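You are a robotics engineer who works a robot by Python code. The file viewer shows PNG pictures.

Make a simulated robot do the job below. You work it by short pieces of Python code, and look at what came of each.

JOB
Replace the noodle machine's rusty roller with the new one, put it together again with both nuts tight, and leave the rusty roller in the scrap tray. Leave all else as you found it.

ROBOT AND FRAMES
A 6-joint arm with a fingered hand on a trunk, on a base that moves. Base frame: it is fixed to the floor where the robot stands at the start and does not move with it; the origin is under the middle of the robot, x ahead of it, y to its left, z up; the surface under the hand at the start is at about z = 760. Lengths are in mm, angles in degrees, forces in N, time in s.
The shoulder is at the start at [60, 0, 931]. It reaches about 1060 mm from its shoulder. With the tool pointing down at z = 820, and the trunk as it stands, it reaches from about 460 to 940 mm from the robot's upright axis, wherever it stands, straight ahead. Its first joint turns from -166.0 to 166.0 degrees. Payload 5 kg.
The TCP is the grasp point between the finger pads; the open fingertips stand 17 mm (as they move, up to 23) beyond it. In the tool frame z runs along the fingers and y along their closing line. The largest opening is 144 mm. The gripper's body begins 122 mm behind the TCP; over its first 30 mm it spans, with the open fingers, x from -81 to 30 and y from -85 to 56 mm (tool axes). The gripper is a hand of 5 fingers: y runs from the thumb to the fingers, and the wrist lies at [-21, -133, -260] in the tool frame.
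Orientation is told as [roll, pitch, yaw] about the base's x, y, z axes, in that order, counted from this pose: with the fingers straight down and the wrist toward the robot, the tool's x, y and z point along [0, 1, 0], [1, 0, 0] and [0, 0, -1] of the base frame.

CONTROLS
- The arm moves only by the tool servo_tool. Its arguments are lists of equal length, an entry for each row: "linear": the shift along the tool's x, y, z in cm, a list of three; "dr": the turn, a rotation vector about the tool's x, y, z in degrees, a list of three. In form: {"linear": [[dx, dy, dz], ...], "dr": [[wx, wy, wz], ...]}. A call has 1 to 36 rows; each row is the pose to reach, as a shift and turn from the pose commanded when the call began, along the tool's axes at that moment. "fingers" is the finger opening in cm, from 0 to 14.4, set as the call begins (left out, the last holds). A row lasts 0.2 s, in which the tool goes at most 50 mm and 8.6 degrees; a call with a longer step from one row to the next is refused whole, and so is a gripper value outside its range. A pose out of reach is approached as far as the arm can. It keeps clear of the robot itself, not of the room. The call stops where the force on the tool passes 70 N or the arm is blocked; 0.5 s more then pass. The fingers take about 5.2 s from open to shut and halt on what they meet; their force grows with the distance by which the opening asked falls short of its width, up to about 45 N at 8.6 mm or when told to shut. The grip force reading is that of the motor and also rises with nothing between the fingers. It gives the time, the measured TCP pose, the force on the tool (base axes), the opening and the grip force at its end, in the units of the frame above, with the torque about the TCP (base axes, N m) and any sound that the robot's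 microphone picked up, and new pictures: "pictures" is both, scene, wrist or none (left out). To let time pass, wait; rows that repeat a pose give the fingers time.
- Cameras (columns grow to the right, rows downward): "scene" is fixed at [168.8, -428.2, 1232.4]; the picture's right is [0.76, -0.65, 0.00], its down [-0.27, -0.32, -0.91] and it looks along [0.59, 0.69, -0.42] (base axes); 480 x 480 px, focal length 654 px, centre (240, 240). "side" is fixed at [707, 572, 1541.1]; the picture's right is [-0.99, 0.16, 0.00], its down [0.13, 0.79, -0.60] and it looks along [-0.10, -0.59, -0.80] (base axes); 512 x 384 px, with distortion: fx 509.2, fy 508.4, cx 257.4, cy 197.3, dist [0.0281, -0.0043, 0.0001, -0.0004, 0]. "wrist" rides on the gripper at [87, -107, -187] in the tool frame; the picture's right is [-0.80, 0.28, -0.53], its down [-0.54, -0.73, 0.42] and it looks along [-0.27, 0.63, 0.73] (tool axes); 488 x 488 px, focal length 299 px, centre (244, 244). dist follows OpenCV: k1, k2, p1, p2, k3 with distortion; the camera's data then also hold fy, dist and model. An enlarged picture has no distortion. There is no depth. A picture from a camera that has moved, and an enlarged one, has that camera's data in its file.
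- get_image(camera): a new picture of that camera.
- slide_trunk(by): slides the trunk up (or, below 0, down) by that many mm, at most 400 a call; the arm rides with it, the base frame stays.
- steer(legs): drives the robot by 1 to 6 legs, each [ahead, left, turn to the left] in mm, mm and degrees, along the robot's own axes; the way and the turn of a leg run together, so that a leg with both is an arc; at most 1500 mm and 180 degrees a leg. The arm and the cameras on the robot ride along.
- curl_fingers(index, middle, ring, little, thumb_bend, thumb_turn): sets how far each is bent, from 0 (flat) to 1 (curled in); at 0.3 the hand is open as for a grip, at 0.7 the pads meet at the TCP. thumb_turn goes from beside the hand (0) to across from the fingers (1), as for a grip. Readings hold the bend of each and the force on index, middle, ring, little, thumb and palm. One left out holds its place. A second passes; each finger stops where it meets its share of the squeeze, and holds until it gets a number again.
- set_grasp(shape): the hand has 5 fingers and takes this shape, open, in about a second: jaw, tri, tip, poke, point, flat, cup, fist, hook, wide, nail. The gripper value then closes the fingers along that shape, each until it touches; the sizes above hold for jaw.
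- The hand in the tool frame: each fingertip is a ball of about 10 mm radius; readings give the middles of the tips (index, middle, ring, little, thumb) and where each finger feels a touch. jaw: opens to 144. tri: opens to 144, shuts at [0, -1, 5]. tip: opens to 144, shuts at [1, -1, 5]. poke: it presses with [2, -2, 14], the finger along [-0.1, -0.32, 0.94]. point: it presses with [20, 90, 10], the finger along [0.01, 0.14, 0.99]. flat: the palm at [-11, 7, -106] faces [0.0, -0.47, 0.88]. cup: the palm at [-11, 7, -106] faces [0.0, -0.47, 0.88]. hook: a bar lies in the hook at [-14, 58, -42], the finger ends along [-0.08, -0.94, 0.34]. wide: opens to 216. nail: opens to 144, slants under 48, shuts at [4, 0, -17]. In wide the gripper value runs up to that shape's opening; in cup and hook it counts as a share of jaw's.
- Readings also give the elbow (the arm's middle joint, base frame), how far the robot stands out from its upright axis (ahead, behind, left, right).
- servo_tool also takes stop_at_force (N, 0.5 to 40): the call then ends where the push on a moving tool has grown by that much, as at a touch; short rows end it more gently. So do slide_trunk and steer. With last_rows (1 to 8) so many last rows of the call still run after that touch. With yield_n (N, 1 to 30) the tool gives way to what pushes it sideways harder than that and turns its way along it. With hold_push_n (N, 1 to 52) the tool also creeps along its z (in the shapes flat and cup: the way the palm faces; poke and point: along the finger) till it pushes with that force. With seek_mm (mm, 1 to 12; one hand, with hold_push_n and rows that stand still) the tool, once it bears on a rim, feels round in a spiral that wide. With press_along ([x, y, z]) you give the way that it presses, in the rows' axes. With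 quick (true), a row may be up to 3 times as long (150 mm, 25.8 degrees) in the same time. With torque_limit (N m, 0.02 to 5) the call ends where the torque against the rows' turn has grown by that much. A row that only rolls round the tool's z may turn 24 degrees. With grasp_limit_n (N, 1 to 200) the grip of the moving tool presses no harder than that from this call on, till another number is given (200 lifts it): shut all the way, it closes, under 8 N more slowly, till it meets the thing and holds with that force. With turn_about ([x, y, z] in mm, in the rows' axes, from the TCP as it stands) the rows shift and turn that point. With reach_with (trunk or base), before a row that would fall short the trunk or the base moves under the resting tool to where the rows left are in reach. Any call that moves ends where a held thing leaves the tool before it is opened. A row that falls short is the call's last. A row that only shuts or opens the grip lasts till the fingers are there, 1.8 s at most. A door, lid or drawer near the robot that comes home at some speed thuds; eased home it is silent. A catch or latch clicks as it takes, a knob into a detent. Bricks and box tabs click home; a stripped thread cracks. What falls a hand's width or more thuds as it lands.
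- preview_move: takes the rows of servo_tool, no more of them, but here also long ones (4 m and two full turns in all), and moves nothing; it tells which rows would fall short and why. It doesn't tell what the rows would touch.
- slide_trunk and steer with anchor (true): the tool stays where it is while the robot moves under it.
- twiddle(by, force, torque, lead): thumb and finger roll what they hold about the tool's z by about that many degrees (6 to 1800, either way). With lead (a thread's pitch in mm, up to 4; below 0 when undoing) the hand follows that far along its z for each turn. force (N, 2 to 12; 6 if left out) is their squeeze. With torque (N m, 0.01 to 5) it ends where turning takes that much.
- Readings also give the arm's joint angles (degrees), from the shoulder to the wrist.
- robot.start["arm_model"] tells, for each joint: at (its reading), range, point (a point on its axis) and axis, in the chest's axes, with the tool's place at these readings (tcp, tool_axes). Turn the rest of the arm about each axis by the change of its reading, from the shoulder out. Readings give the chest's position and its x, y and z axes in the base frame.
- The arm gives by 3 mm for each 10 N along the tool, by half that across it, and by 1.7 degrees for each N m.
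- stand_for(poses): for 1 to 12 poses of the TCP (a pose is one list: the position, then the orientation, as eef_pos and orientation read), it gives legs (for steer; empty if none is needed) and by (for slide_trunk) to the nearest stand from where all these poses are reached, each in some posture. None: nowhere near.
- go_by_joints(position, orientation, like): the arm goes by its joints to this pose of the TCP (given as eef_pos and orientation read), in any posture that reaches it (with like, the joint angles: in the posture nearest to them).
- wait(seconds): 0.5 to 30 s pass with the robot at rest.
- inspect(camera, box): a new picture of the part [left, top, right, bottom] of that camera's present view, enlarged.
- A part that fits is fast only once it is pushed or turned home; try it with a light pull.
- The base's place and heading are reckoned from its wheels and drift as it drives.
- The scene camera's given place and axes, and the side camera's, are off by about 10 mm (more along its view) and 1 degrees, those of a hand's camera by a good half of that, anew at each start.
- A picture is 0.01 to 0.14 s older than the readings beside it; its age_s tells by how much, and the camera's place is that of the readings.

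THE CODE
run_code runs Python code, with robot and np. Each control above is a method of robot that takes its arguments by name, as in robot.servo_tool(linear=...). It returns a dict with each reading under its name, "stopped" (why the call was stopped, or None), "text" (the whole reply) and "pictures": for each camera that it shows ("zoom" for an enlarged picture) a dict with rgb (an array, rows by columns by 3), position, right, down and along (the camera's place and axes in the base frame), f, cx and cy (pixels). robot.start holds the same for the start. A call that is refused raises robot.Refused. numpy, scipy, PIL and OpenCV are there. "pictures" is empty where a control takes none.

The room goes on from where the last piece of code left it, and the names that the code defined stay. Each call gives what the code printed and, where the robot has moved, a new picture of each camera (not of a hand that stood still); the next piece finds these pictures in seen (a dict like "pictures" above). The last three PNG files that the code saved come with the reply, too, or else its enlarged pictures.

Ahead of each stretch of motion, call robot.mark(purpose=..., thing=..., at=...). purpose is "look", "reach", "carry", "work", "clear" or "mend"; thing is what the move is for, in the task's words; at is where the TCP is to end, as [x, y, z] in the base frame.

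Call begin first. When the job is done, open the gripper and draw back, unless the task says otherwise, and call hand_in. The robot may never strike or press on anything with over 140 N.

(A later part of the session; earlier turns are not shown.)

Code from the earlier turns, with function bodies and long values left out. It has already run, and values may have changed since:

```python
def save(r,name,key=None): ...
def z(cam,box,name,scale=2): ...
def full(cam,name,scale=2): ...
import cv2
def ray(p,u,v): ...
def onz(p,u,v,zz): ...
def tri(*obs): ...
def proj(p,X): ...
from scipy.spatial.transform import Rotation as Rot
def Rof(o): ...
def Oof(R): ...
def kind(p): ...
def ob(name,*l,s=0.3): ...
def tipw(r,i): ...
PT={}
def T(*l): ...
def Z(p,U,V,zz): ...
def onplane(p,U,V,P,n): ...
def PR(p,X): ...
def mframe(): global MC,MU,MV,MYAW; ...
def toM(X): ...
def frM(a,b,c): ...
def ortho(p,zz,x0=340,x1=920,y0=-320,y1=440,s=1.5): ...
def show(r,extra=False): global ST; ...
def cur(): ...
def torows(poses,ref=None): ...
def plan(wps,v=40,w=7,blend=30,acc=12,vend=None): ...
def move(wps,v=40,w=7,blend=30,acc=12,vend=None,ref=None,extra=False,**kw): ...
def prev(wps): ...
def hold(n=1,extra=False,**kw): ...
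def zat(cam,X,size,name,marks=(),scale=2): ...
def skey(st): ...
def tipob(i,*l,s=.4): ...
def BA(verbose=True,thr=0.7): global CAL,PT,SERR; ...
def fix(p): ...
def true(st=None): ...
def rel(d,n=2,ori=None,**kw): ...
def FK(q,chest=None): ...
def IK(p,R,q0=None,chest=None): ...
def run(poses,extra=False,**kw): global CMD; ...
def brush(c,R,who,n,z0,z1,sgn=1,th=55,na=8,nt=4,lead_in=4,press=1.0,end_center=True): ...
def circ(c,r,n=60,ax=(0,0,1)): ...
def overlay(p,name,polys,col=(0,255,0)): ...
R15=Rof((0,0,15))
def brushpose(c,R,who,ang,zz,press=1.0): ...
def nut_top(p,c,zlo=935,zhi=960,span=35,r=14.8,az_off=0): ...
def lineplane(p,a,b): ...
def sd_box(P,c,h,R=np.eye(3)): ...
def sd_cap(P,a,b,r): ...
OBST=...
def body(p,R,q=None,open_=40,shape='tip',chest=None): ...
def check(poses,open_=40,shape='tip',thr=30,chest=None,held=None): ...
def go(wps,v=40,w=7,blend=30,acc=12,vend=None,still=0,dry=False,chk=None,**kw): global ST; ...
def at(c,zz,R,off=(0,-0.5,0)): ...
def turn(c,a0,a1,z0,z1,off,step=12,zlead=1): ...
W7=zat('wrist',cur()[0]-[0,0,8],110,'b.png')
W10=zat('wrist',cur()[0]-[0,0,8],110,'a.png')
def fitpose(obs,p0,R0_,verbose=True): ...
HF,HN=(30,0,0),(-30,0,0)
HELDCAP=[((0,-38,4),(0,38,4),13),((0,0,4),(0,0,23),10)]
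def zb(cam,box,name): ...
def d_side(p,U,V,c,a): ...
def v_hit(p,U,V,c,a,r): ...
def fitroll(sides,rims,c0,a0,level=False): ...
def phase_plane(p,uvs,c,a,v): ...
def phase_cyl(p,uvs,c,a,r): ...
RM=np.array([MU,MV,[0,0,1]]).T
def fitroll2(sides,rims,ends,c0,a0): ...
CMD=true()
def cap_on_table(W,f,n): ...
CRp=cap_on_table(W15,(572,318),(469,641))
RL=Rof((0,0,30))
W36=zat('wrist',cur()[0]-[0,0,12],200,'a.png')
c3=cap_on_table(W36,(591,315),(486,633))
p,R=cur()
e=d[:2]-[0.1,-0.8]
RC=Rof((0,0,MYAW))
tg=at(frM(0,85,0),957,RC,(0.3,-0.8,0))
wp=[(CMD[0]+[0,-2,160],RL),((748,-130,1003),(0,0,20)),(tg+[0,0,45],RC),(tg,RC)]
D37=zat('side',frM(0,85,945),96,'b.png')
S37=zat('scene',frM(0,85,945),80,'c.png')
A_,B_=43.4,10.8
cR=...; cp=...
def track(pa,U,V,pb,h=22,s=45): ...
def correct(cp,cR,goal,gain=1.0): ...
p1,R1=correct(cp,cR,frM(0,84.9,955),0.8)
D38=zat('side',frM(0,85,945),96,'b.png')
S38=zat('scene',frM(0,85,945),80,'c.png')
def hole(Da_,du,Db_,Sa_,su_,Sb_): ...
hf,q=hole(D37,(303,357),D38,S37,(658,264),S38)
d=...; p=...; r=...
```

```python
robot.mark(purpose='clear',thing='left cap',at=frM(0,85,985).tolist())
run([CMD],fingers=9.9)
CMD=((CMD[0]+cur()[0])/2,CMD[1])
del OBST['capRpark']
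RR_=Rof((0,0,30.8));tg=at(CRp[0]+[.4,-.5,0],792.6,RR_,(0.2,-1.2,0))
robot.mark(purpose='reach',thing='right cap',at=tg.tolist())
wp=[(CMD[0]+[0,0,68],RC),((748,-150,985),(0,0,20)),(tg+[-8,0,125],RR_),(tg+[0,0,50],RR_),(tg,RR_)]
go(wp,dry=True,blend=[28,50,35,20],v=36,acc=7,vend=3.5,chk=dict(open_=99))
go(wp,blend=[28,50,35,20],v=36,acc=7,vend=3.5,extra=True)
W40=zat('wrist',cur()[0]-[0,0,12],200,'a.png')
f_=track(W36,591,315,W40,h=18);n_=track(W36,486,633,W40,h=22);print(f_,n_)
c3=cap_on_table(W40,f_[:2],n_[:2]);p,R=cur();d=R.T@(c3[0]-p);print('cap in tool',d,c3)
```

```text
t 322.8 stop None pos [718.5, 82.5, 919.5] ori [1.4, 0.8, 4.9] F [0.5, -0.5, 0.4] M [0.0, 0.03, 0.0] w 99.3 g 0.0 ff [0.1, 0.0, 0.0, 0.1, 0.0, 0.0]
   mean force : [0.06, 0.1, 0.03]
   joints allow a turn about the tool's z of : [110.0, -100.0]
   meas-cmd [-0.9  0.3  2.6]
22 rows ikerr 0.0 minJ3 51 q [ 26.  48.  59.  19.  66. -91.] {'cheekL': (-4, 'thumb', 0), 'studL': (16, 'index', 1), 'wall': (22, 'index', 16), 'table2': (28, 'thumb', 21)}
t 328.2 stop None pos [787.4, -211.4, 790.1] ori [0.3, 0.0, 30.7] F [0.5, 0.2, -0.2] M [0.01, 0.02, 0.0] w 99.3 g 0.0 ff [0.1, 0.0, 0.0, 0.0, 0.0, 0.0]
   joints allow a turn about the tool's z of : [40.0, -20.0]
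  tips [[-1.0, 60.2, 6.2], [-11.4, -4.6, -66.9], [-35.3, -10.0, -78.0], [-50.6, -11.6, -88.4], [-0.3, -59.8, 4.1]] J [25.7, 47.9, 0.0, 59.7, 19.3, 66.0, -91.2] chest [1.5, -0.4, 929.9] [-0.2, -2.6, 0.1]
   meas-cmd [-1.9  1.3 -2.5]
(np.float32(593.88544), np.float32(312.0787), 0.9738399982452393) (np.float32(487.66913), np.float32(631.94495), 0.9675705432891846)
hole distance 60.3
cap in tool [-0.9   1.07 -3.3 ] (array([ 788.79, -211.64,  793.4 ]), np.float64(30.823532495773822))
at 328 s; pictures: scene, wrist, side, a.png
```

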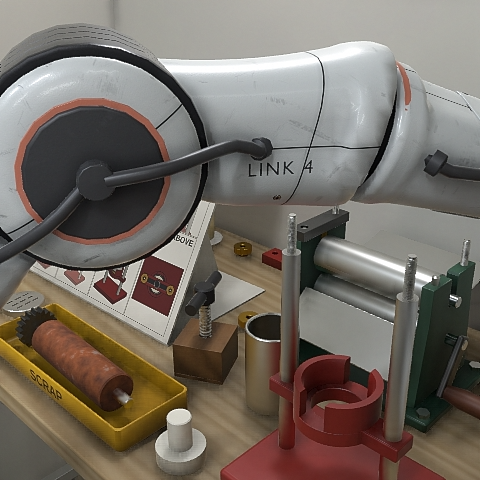

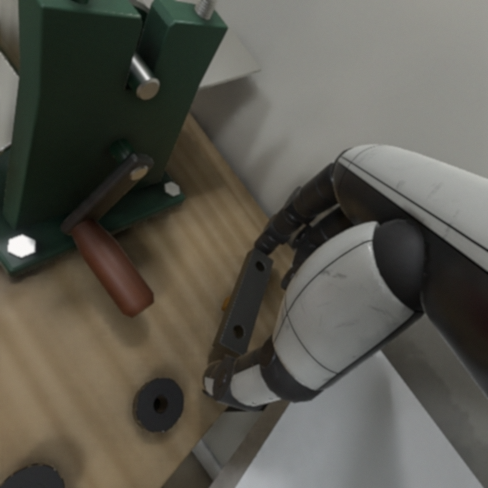

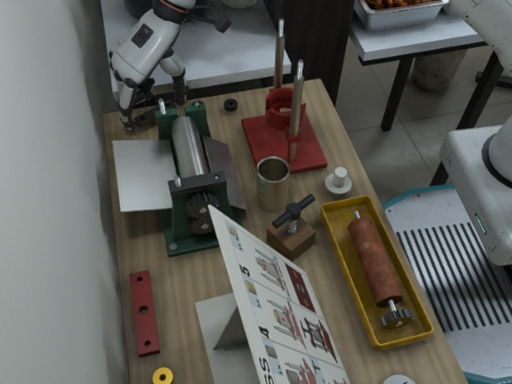

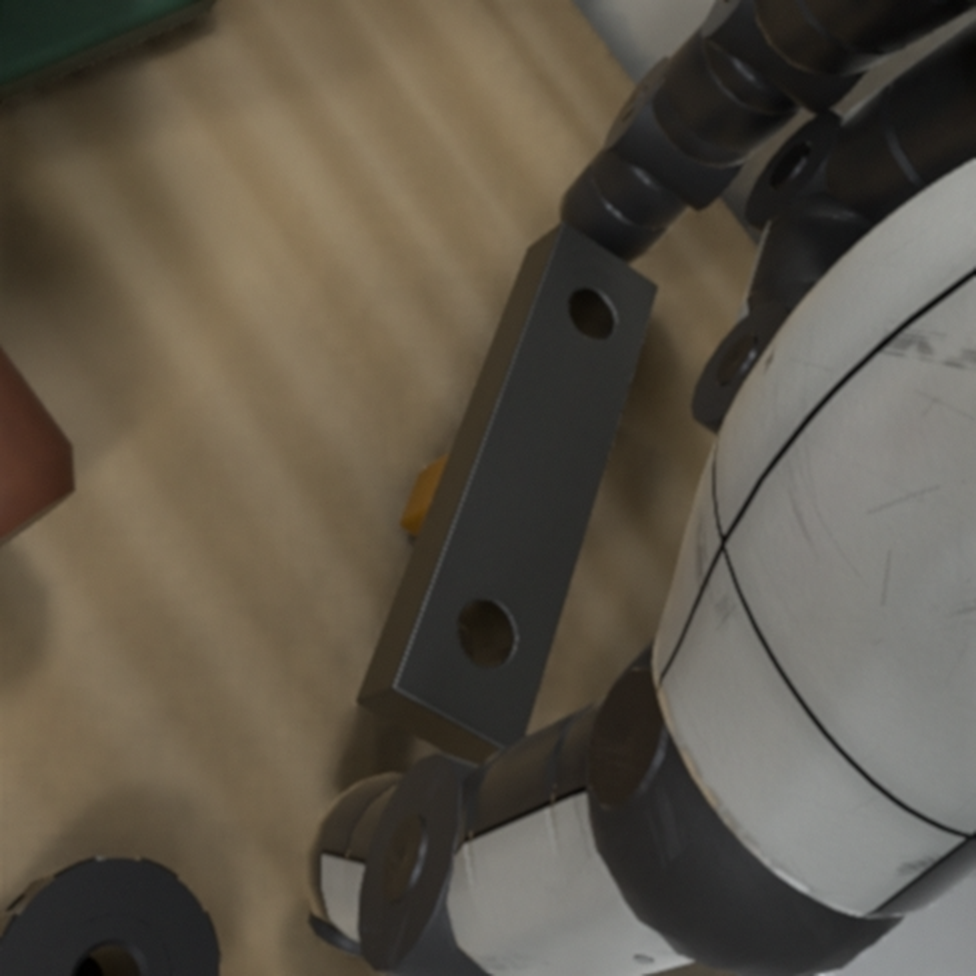

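```python
CMD=(cur()[0]+[.3,-.5,.3],CMD[1])
run([(CMD[0]+R@np.array([-.7,1.0,-1.8]),CMD[1])],fingers=9.5)
r=run([CMD],fingers=0,grasp_limit_n=15,extra=True)
assert 75<r['width']<90 and r['grip_force']>10
robot.mark(purpose='carry',thing='right cap',at=frM(0,-85,920).tolist())
RC2=Rof((.8,.3,MYAW-.2));tg=at(frM(0,-84.7,0),957,RC2,(0.3,-1.0,0))
wp=[(CMD[0]+[-6,0,110],RR_),((755,-165,975),(0,0,20)),(tg+[0,0,30],RC2),(tg,RC2)]
go(wp,dry=True,blend=[40,40,18],v=30,acc=6,vend=3.5,chk=dict(open_=85,held=HELDCAP))
go(wp,blend=[40,40,18],v=30,acc=6,vend=3.5,extra=True)
D41=zat('side',frM(0,-85,945),96,'b.png');S41=z('scene',[390,205,480,295],'c.png')
```

```text
t 328.9 stop None pos [789.8, -212.6, 791.7] ori [0.3, 0.1, 30.7] F [0.5, 0.3, 0.2] M [-0.02, 0.01, -0.01] w 90.3 g 0.0 ff [0.0, 0.1, 0.1, 0.1, 0.0, 0.1]
   joints allow a turn about the tool's z of : [40.0, -20.0]
   meas-cmd [ 0.9 -0.6 -0.5]
t 330.2 stop None pos [789.7, -212.7, 791.6] ori [0.3, 0.1, 30.7] F [0.0, -0.8, 0.2] M [0.0, 0.0, -0.01] w 81.1 g 14.9 ff [14.7, 0.0, 0.0, 0.1, 15.1, 0.0]
   mean force : [-0.12, -0.1, 0.26]
   touch : [[0.1, 43.8, 5.8], None, None, None, [0.4, -43.9, 3.6]]
   joints allow a turn about the tool's z of : [40.0, -20.0]
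  tips [[0.0, 50.2, 6.0], [-11.9, -5.1, -76.4], [-35.2, -9.9, -86.1], [-50.6, -10.5, -94.6], [0.2, -53.9, 3.6]] J [25.6, 48.1, 0.0, 59.1, 19.0, 66.3, -90.9] chest [1.5, -0.5, 929.9] [-0.2, -2.6, 0.1]
   meas-cmd [ 0.8 -0.7 -0.6]
17 rows ikerr 0.0 minJ3 54 q [ 13.  18.  83.   2.  53. -39.] {'wall': (27, 'knuckles', 0), 'cheekR': (2, 'held', 16), 'studR': (0, 'held', 16)}
t 334.1 stop None pos [734.8, -86.5, 959.5] ori [0.9, 0.3, 5.1] F [0.0, 0.3, -2.5] M [0.01, -0.01, 0.02] w 81.0 g 15.1 ff [14.9, 0.1, 0.0, 0.0, 14.9, 0.0]
   touch : [[0.2, 44.9, 6.2], None, None, None, [-0.5, -43.7, 4.6]]
   joints allow a turn about the tool's z of : [110.0, -70.0]
  tips [[0.0, 50.2, 6.0], [-12.7, -2.6, -83.9], [-35.8, -5.6, -92.8], [-52.6, -7.5, -99.6], [0.1, -52.0, 3.1]] J [12.9, 18.1, 0.0, 82.1, 1.9, 53.3, -39.5] chest [1.2, -0.0, 929.9] [-0.2, -2.6, 0.1]
   meas-cmd [1.8 0.5 2.5]
at 334 s; pictures: scene, wrist, side, b.png, c.png
```

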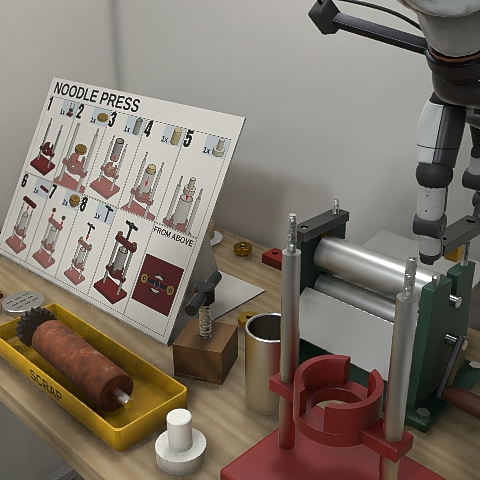

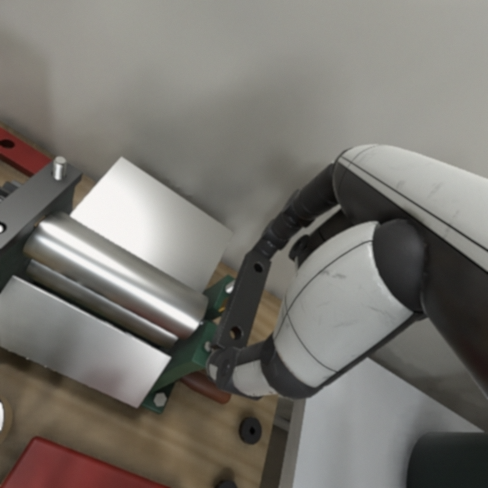

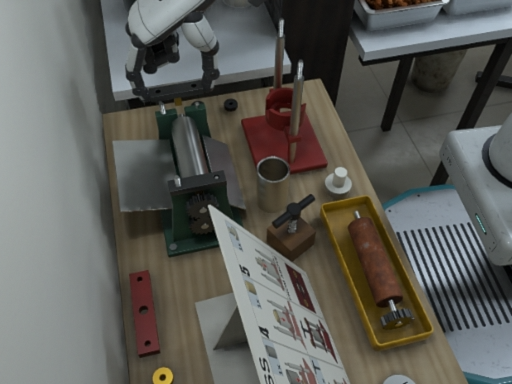

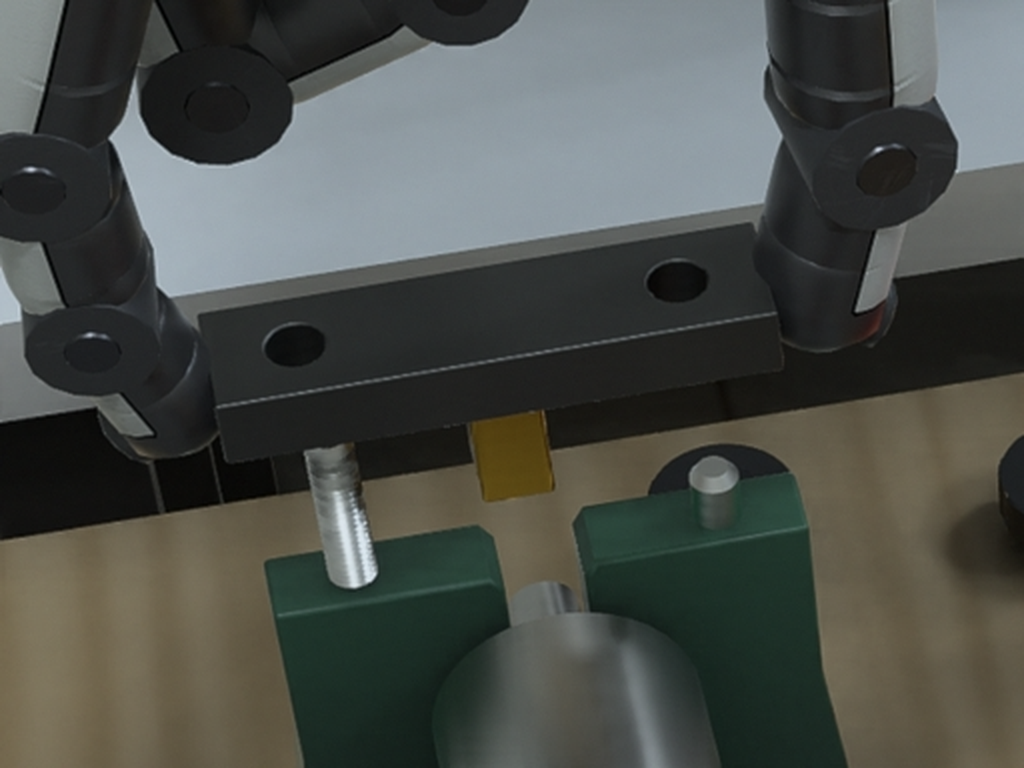

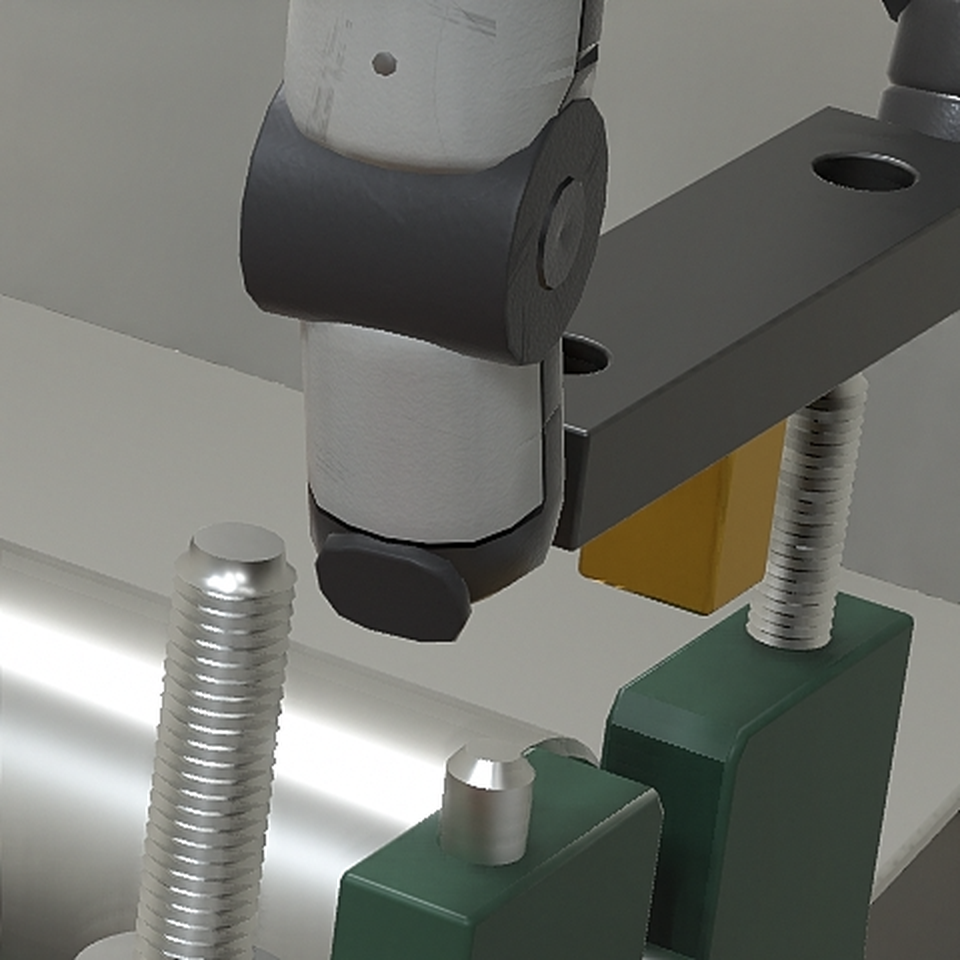

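```python
cp,cR=fitpose([(HF,D41,294,344),(HN,D41,677,280),((A_,-B_,0),D41,198,314),((A_,B_,0),D41,215,407),((-A_,-B_,0),D41,751,224),((-A_,B_,0),D41,778,313),((A_,B_,-12),D41,226,463),((-A_,B_,-12),D41,782,369),
 (HF,S41,865,171),((-A_,-B_,0),S41,589,432),((-A_,-B_,-12),S41,576,551),((A_,B_,0),S41,829,107),
 ((-5.5,-7.8,-33.6),S41,709,615),((-5.5,7.8,-33.6),S41,580,574),((5.5,7.8,-33.6),D41,483,501),((-5.5,7.8,-33.6),D41,554,490)],frM(0,-85,960),RM)
p1,R1=correct(cp,cR,frM(0,-84.7,955),0.8)
go([(p1,R1)],v=2.5,w=1,acc=2)
D42=zat('side',frM(0,-85,945),96,'b.png');S42=z('scene',[390,205,480,295],'c.png')
hf,q=hole(D41,(294,344),D42,S41,(865,171),S42)
if q>.8 and np.hypot(hf[0]-29.9,hf[1]+84.7)<1.6:
    d=-(hf[0]-29.9)*MU-(hf[1]+84.7)*MV;p=CMD[0]+d
    r=go([(p-[0,0,1.5],None),(p-[0,0,hf[2]-921.8+3],None)],v=3,acc=1.2,vend=1,blend=.5,stop_at_force=6,extra=True)
    D43=zat('side',frM(0,-85,925),96,'b.png');S43=z('scene',[400,225,480,325],'c.png')
```

```text
pos [734.23 -86.5  959.82] M [  2.24 -84.63 959.82] rpy [-1.43  0.45  5.04] res [0.08 0.11 0.61 0.22 0.64 0.49 0.41 0.28 0.22 0.41 0.1  0.23 1.6  0.6
 1.1  0.94]
t 335.3 stop None pos [732.0, -88.1, 952.7] ori [2.1, 0.1, 4.9] F [-0.1, 0.2, -2.2] M [0.01, -0.01, 0.04] w 81.0 g 14.6 ff [14.9, 0.1, 0.1, 0.0, 14.9, 0.1]
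   touch : [[0.2, 44.3, 6.0], None, None, None, [-0.1, -43.4, 3.4]]
   joints allow a turn about the tool's z of : [110.0, -70.0]
   meas-cmd [ 1.2 -0.9  0.5]
hole [ 29.04 -85.5  953.5 ] [0.0, 0.0] 0.9238102436065674 0.9019283652305603
t 338.5 stop None pos [731.8, -87.8, 920.2] ori [2.0, -0.2, 4.8] F [-0.2, -1.1, 4.4] M [0.0, -0.01, 0.03] w 80.7 g 15.3 ff [14.9, 0.0, 0.1, 0.1, 15.4, 0.0]
   touch : [[0.1, 44.7, 6.1], None, None, None, [0.4, -44.4, 4.2]]
   joints allow a turn about the tool's z of : [120.0, -80.0]
  tips [[0.0, 50.2, 6.0], [-12.7, -2.6, -83.9], [-35.8, -5.6, -92.8], [-52.6, -7.5, -99.6], [-0.1, -52.6, 3.7]] J [13.4, 18.6, 0.0, 87.1, 7.0, 47.3, -40.9] chest [1.0, -0.0, 930.0] [-0.2, -2.6, 0.1]
   meas-cmd [ 0.2 -1.4  2.7]
at 339 s; pictures: scene, wrist, side, b.png, c.png
```

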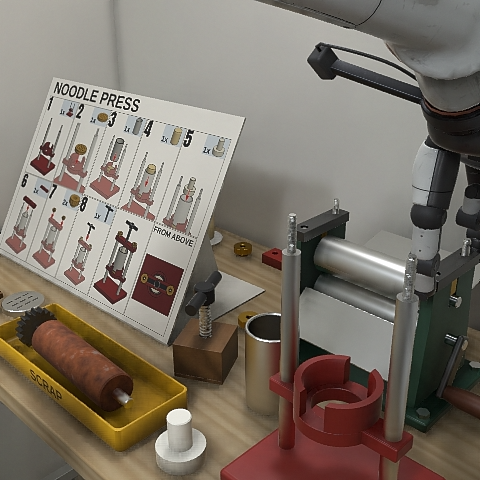

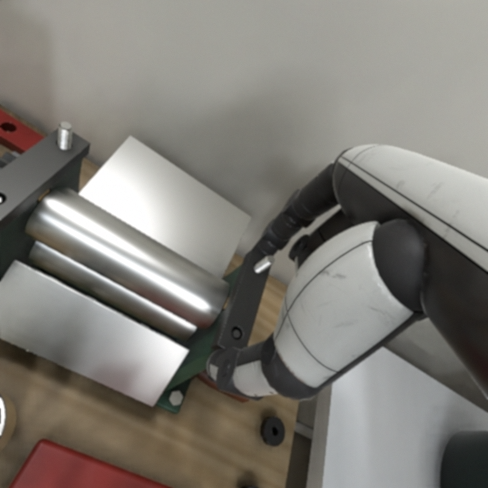

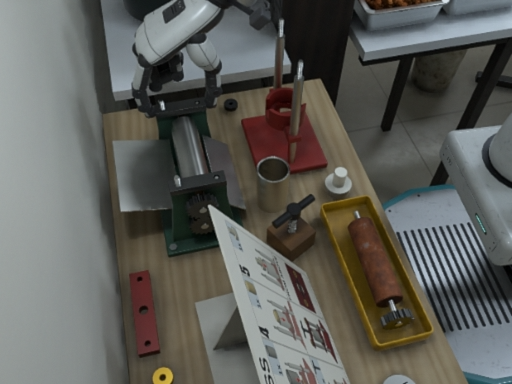

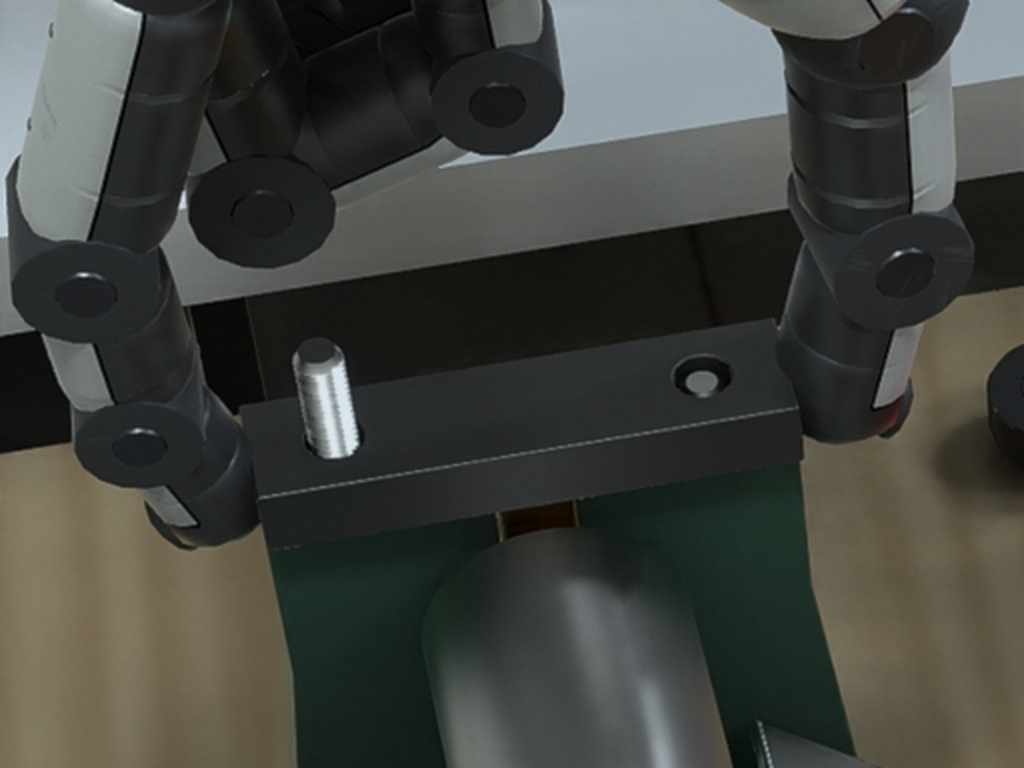

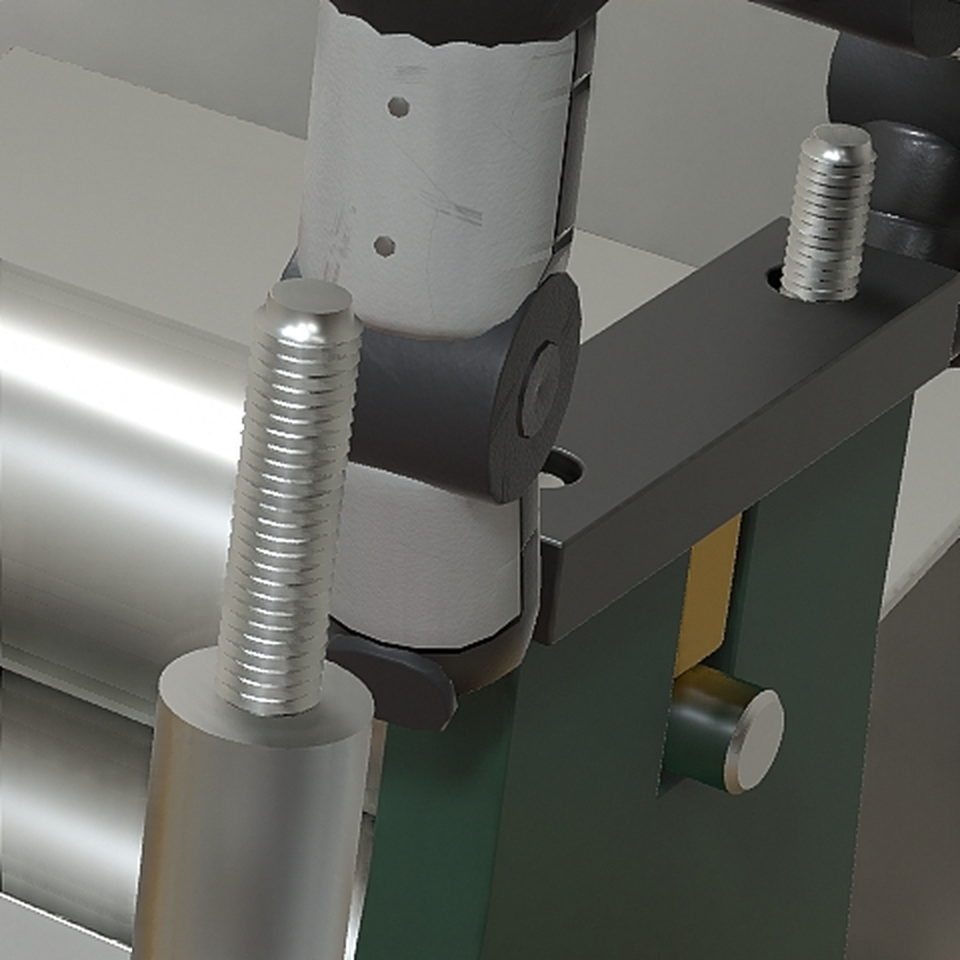

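```python
robot.mark(purpose='clear',thing='right cap',at=frM(0,-85,975).tolist())
run([CMD],fingers=9.8)
CMD=(cur()[0]+[0,.6,-.6],CMD[1])
NL=Z(W10,534,515,775.5);NR=Z(W7,521,489,775.5);print(NL,NR)
R36=Rof((0,0,36));tg=at(NL,787,R36,(0.2,-1.2,0))
robot.mark(purpose='reach',thing='left nut',at=(tg-[0,0,9]).tolist())
wp=[(CMD[0]+[0,0,58],RC),((712,-190,975),(0,0,25)),(tg+[0,0,130],R36)]
go(wp,dry=True,blend=[25,40],v=32,acc=7,vend=10,chk=dict(open_=99))
go(wp,blend=[25,40],v=32,acc=7,vend=10)
go([(tg,R36)],v=12,acc=8,vend=4,fingers=4.2,extra=True)
W44=zat('wrist',NL,110,'a.png',[NL])
```

```text
t 340.9 stop None pos [730.9, -87.2, 921.0] ori [2.1, 0.2, 5.0] F [-0.4, 0.8, -0.2] M [-0.02, 0.01, 0.0] w 97.1 g 0.1 ff [0.0, 0.0, 0.0, 0.1, 0.0, 0.0]
   mean force : [0.19, -0.3, -0.41]
   joints allow a turn about the tool's z of : [120.0, -80.0]
   meas-cmd [-0.7 -0.8  3.5]
[ 699.27 -236.46  775.5 ] [ 629.58 -230.55  775.5 ]
11 rows ikerr 0.0 minJ3 66 q [  31.   33.   66.   13.   82. -101.] {'cheekR': (-3, 'index', 0), 'studR': (13, 'index', 1)}
t 343.6 stop None pos [702.4, -235.6, 913.7] ori [0.0, -0.2, 36.0] F [-0.6, 0.0, 0.1] M [0.02, -0.03, -0.01] w 97.6 g 0.1 ff [0.0, 0.0, 0.0, 0.1, 0.0, 0.0]
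   joints allow a turn about the tool's z of : [160.0, -30.0]
   meas-cmd [ 2.   0.3 -3.3]
t 346.6 stop None pos [702.3, -235.9, 784.8] ori [0.2, -0.1, 36.1] F [0.2, -0.4, 0.5] M [0.01, -0.05, 0.0] w 39.0 g 0.1 ff [0.0, 0.0, 0.0, 0.1, 0.1, 0.0]
   joints allow a turn about the tool's z of : [40.0, -50.0]
  tips [[0.6, 31.2, 5.7], [-11.8, -5.3, -67.6], [-34.3, -10.4, -78.3], [-52.2, -11.5, -87.7], [-0.1, -31.6, 3.9]] J [31.4, 38.4, 0.0, 76.5, 23.5, 66.9, -106.6] chest [1.3, -0.5, 929.9] [-0.2, -2.6, 0.1]
   meas-cmd [ 1.9  0.  -2.2]
a.png [ 699.3 -236.5  775.5] [488.6 489.1]
at 347 s; pictures: scene, wrist, side, a.png
```

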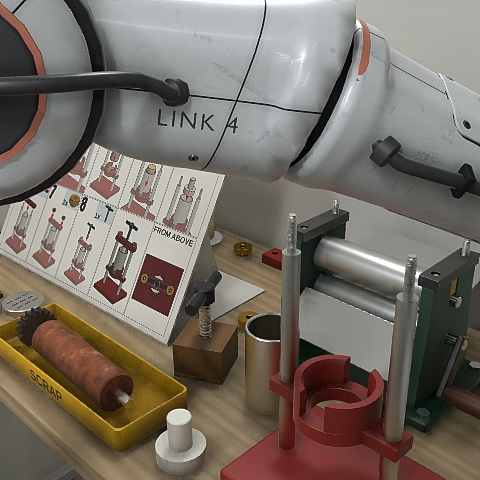

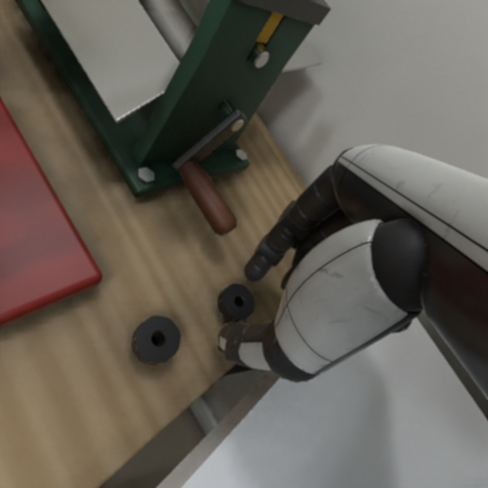

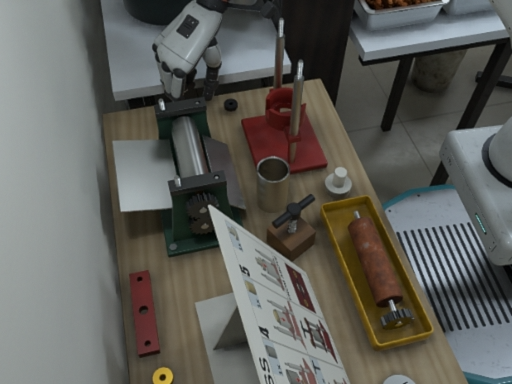

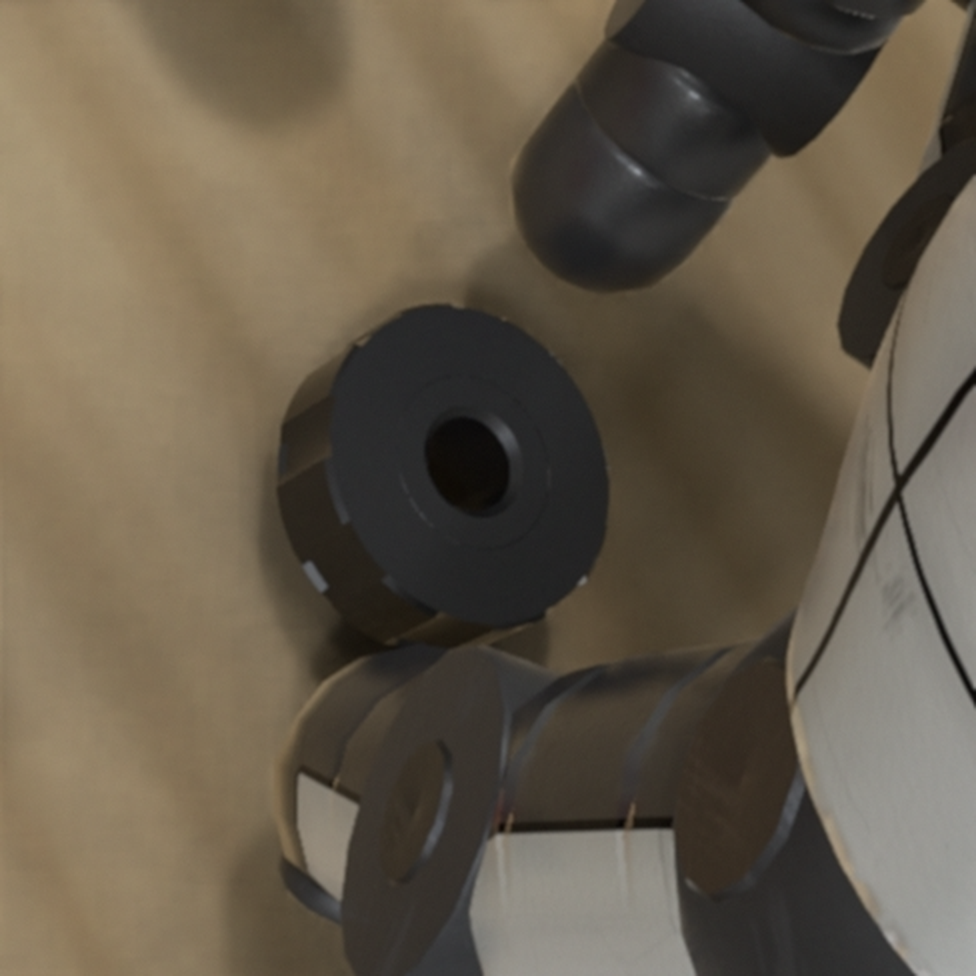

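```python
NL2=Z(W44,471,462,775.5);p,R=cur();print(NL2,'in tool',R.T@(NL2-p))
CMD=(p,CMD[1])
tg=at(NL2,778.3,R36,(0.2,-1.2,0))
go([(tg+[0,0,3],R36),(tg,R36)],v=3,acc=2,vend=1.5,blend=2,stop_at_force=3,extra=True)
W45=zat('wrist',NL,110,'a.png')
def intool(W,U,V,zt):
    p=np.array(W['st']['eef_pos']);R=Rof(W['st']['orientation']);W2_={k:v for k,v in W.items() if k!='st'}
    return R.T@(onplane(W2_,U,V,p+R[:,2]*zt,R[:,2])-p)
t_=track(W44,471,462,W45,h=40);print(t_,intool(W45,*t_[:2],2.7),'ref',intool(W7,521,489,2.3))
```

```text
[ 698.97 -233.62  775.5 ] in tool [ 3.77 -1.36  9.31]
t 347.9 stop None pos [699.8, -234.6, 778.6] ori [0.2, -0.1, 36.1] F [-0.5, 0.3, -0.4] M [0.02, -0.01, 0.02] w 39.0 g 0.1 ff [0.1, 0.0, 0.1, 0.0, 0.0, 0.0]
   joints allow a turn about the tool's z of : [40.0, -50.0]
  tips [[0.6, 31.2, 5.7], [-11.8, -5.3, -67.6], [-34.3, -10.4, -78.3], [-52.2, -11.5, -87.7], [-0.1, -31.6, 3.9]] J [31.4, 38.2, 0.0, 77.9, 24.4, 65.8, -107.1] chest [1.2, -0.6, 929.9] [-0.2, -2.6, 0.1]
   meas-cmd [-0.3 -1.5  0.3]
(np.float32(475.001), np.float32(468.3054), 0.9824851751327515) [ 1.2  -0.66  2.7 ] ref [-0.73 -1.24  2.3 ]
at 348 s; pictures: scene, wrist, side, a.png
```

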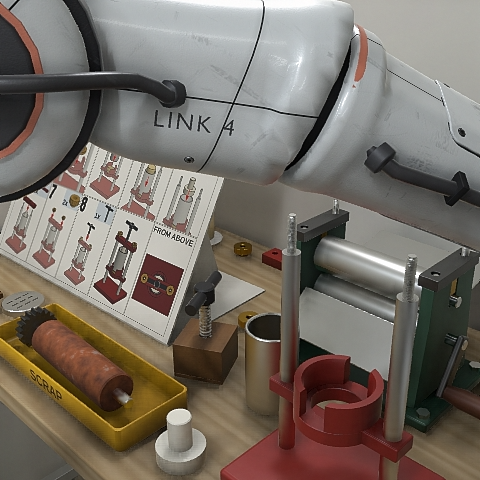

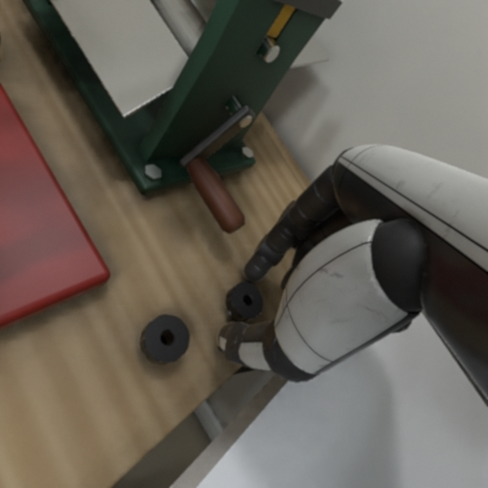

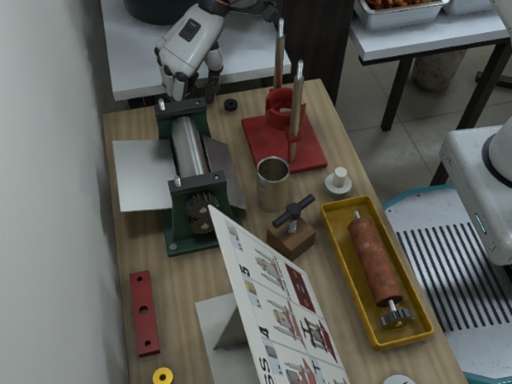

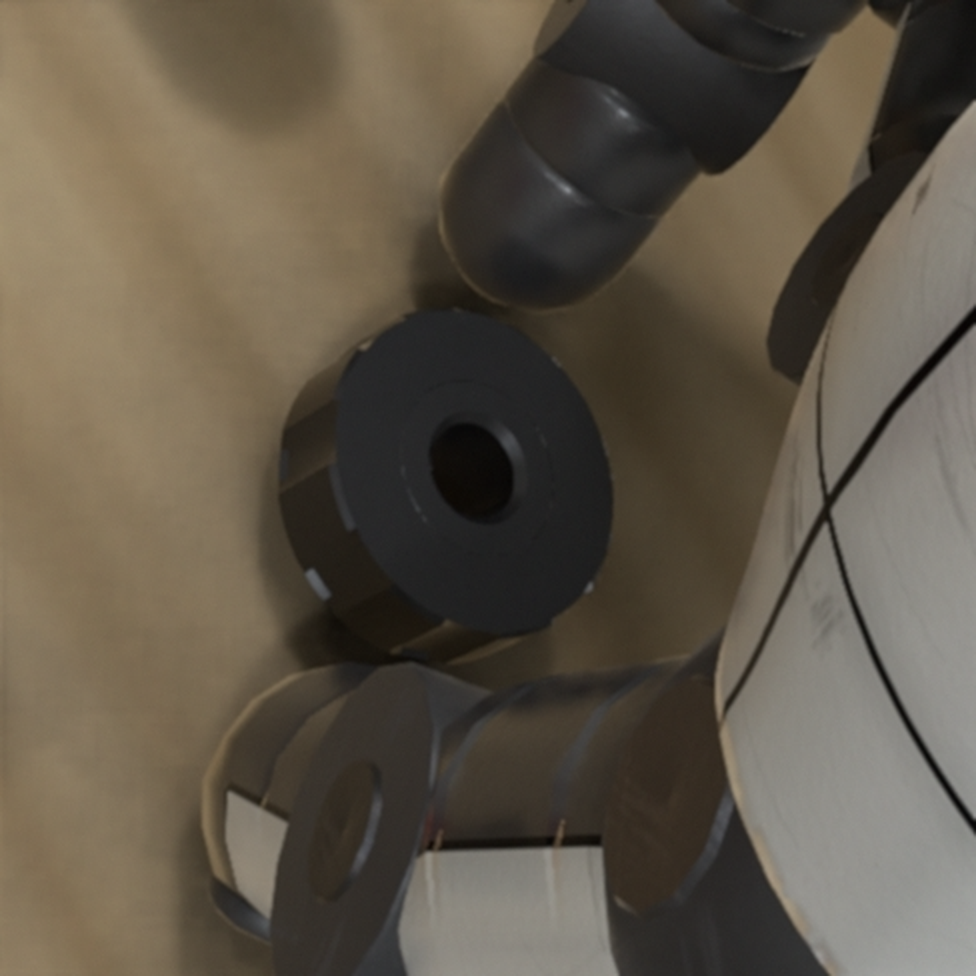

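```python
run([(CMD[0]+R36@np.array([.9,0,.2]),R36)],fingers=3.6)
r=run([CMD],fingers=0,grasp_limit_n=10,extra=True)
assert 18<r['width']<31 and r['grip_force']>4
W46=zat('wrist',NL,110,'a.png')
robot.mark(purpose='carry',thing='left nut',at=[748,84,945])
tg=at(PT['studL'],964,R15,(0.3,-1.3,0))
wp=[(CMD[0]+[0,0,150],R36),((712,-150,992),(0,0,28)),(tg+[0,0,30],R15),(tg,R15)]
go(wp,dry=True,blend=[45,45,20],v=35,acc=6,vend=3.5,chk=dict(open_=30))
go(wp,blend=[45,45,20],v=35,acc=6,vend=3.5,extra=True)
W47=zat('wrist',cur()[0]-[0,0,8],110,'a.png');D47=zat('side',PT['studL']+[0,0,10],86,'b.png');S47=zat('scene',PT['studL']+[0,0,10],80,'c.png')
```

```text
t 348.6 stop None pos [699.9, -233.5, 778.4] ori [0.2, -0.1, 36.1] F [-0.2, 0.1, -0.9] M [0.02, 0.0, 0.0] w 34.9 g 0.1 ff [0.3, 0.0, 0.0, 0.1, 0.0, 0.1]
   joints allow a turn about the tool's z of : [40.0, -50.0]
   meas-cmd [ 0.4 -1.2  0.3]
t 349.9 stop None pos [699.4, -234.0, 778.2] ori [0.2, -0.1, 36.1] F [0.0, 0.3, -0.1] M [-0.02, 0.03, -0.01] w 22.3 g 9.9 ff [10.3, 0.0, 0.1, 0.1, 11.1, 0.0]
   mean force : [0.14, 0.16, 0.77]
   touch : [[0.9, 12.8, 5.7], None, None, None, [-0.3, -15.1, 4.9]]
   joints allow a turn about the tool's z of : [40.0, -50.0]
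  tips [[0.3, 19.9, 6.4], [-12.4, -4.9, -75.0], [-35.3, -10.1, -84.8], [-50.8, -9.7, -94.2], [0.3, -22.3, 3.4]] J [31.3, 38.0, 0.0, 78.2, 24.4, 65.6, -107.1] chest [1.2, -0.5, 929.9] [-0.2, -2.6, 0.1]
   meas-cmd [-0.1 -1.7  0.1]
23 rows ikerr 0.0 minJ3 68 q [ -3.  19.  80.  -4.  52. -31.] {'crank': (20, 'index', 0), 'table2': (24, 'thumb', 0), 'studL': (18, 'thumb', 22), 'cheekL': (26, 'index', 22)}
t 355.4 stop None pos [746.6, 84.0, 964.8] ori [0.2, 0.0, 15.2] F [0.4, 0.6, 0.9] M [0.04, 0.0, 0.02] w 19.2 g 9.6 ff [10.6, 0.1, 0.0, 0.0, 10.6, 0.1]
   touch : [[0.6, 14.0, 5.6], None, None, None, [0.2, -13.2, 4.4]]
   joints allow a turn about the tool's z of : [100.0, -70.0]
  tips [[1.8, 21.6, 6.2], [-11.8, -3.3, -83.9], [-36.1, -7.2, -93.2], [-52.5, -7.7, -99.8], [1.3, -22.4, 4.0]] J [-2.7, 19.1, 0.0, 80.1, -2.9, 52.4, -31.5] chest [1.6, 0.4, 931.0] [-0.2, -2.6, 0.1]
   meas-cmd [-1.5 -0.8  0.8]
at 355 s; pictures: scene, wrist, side, a.png, b.png, c.png
```

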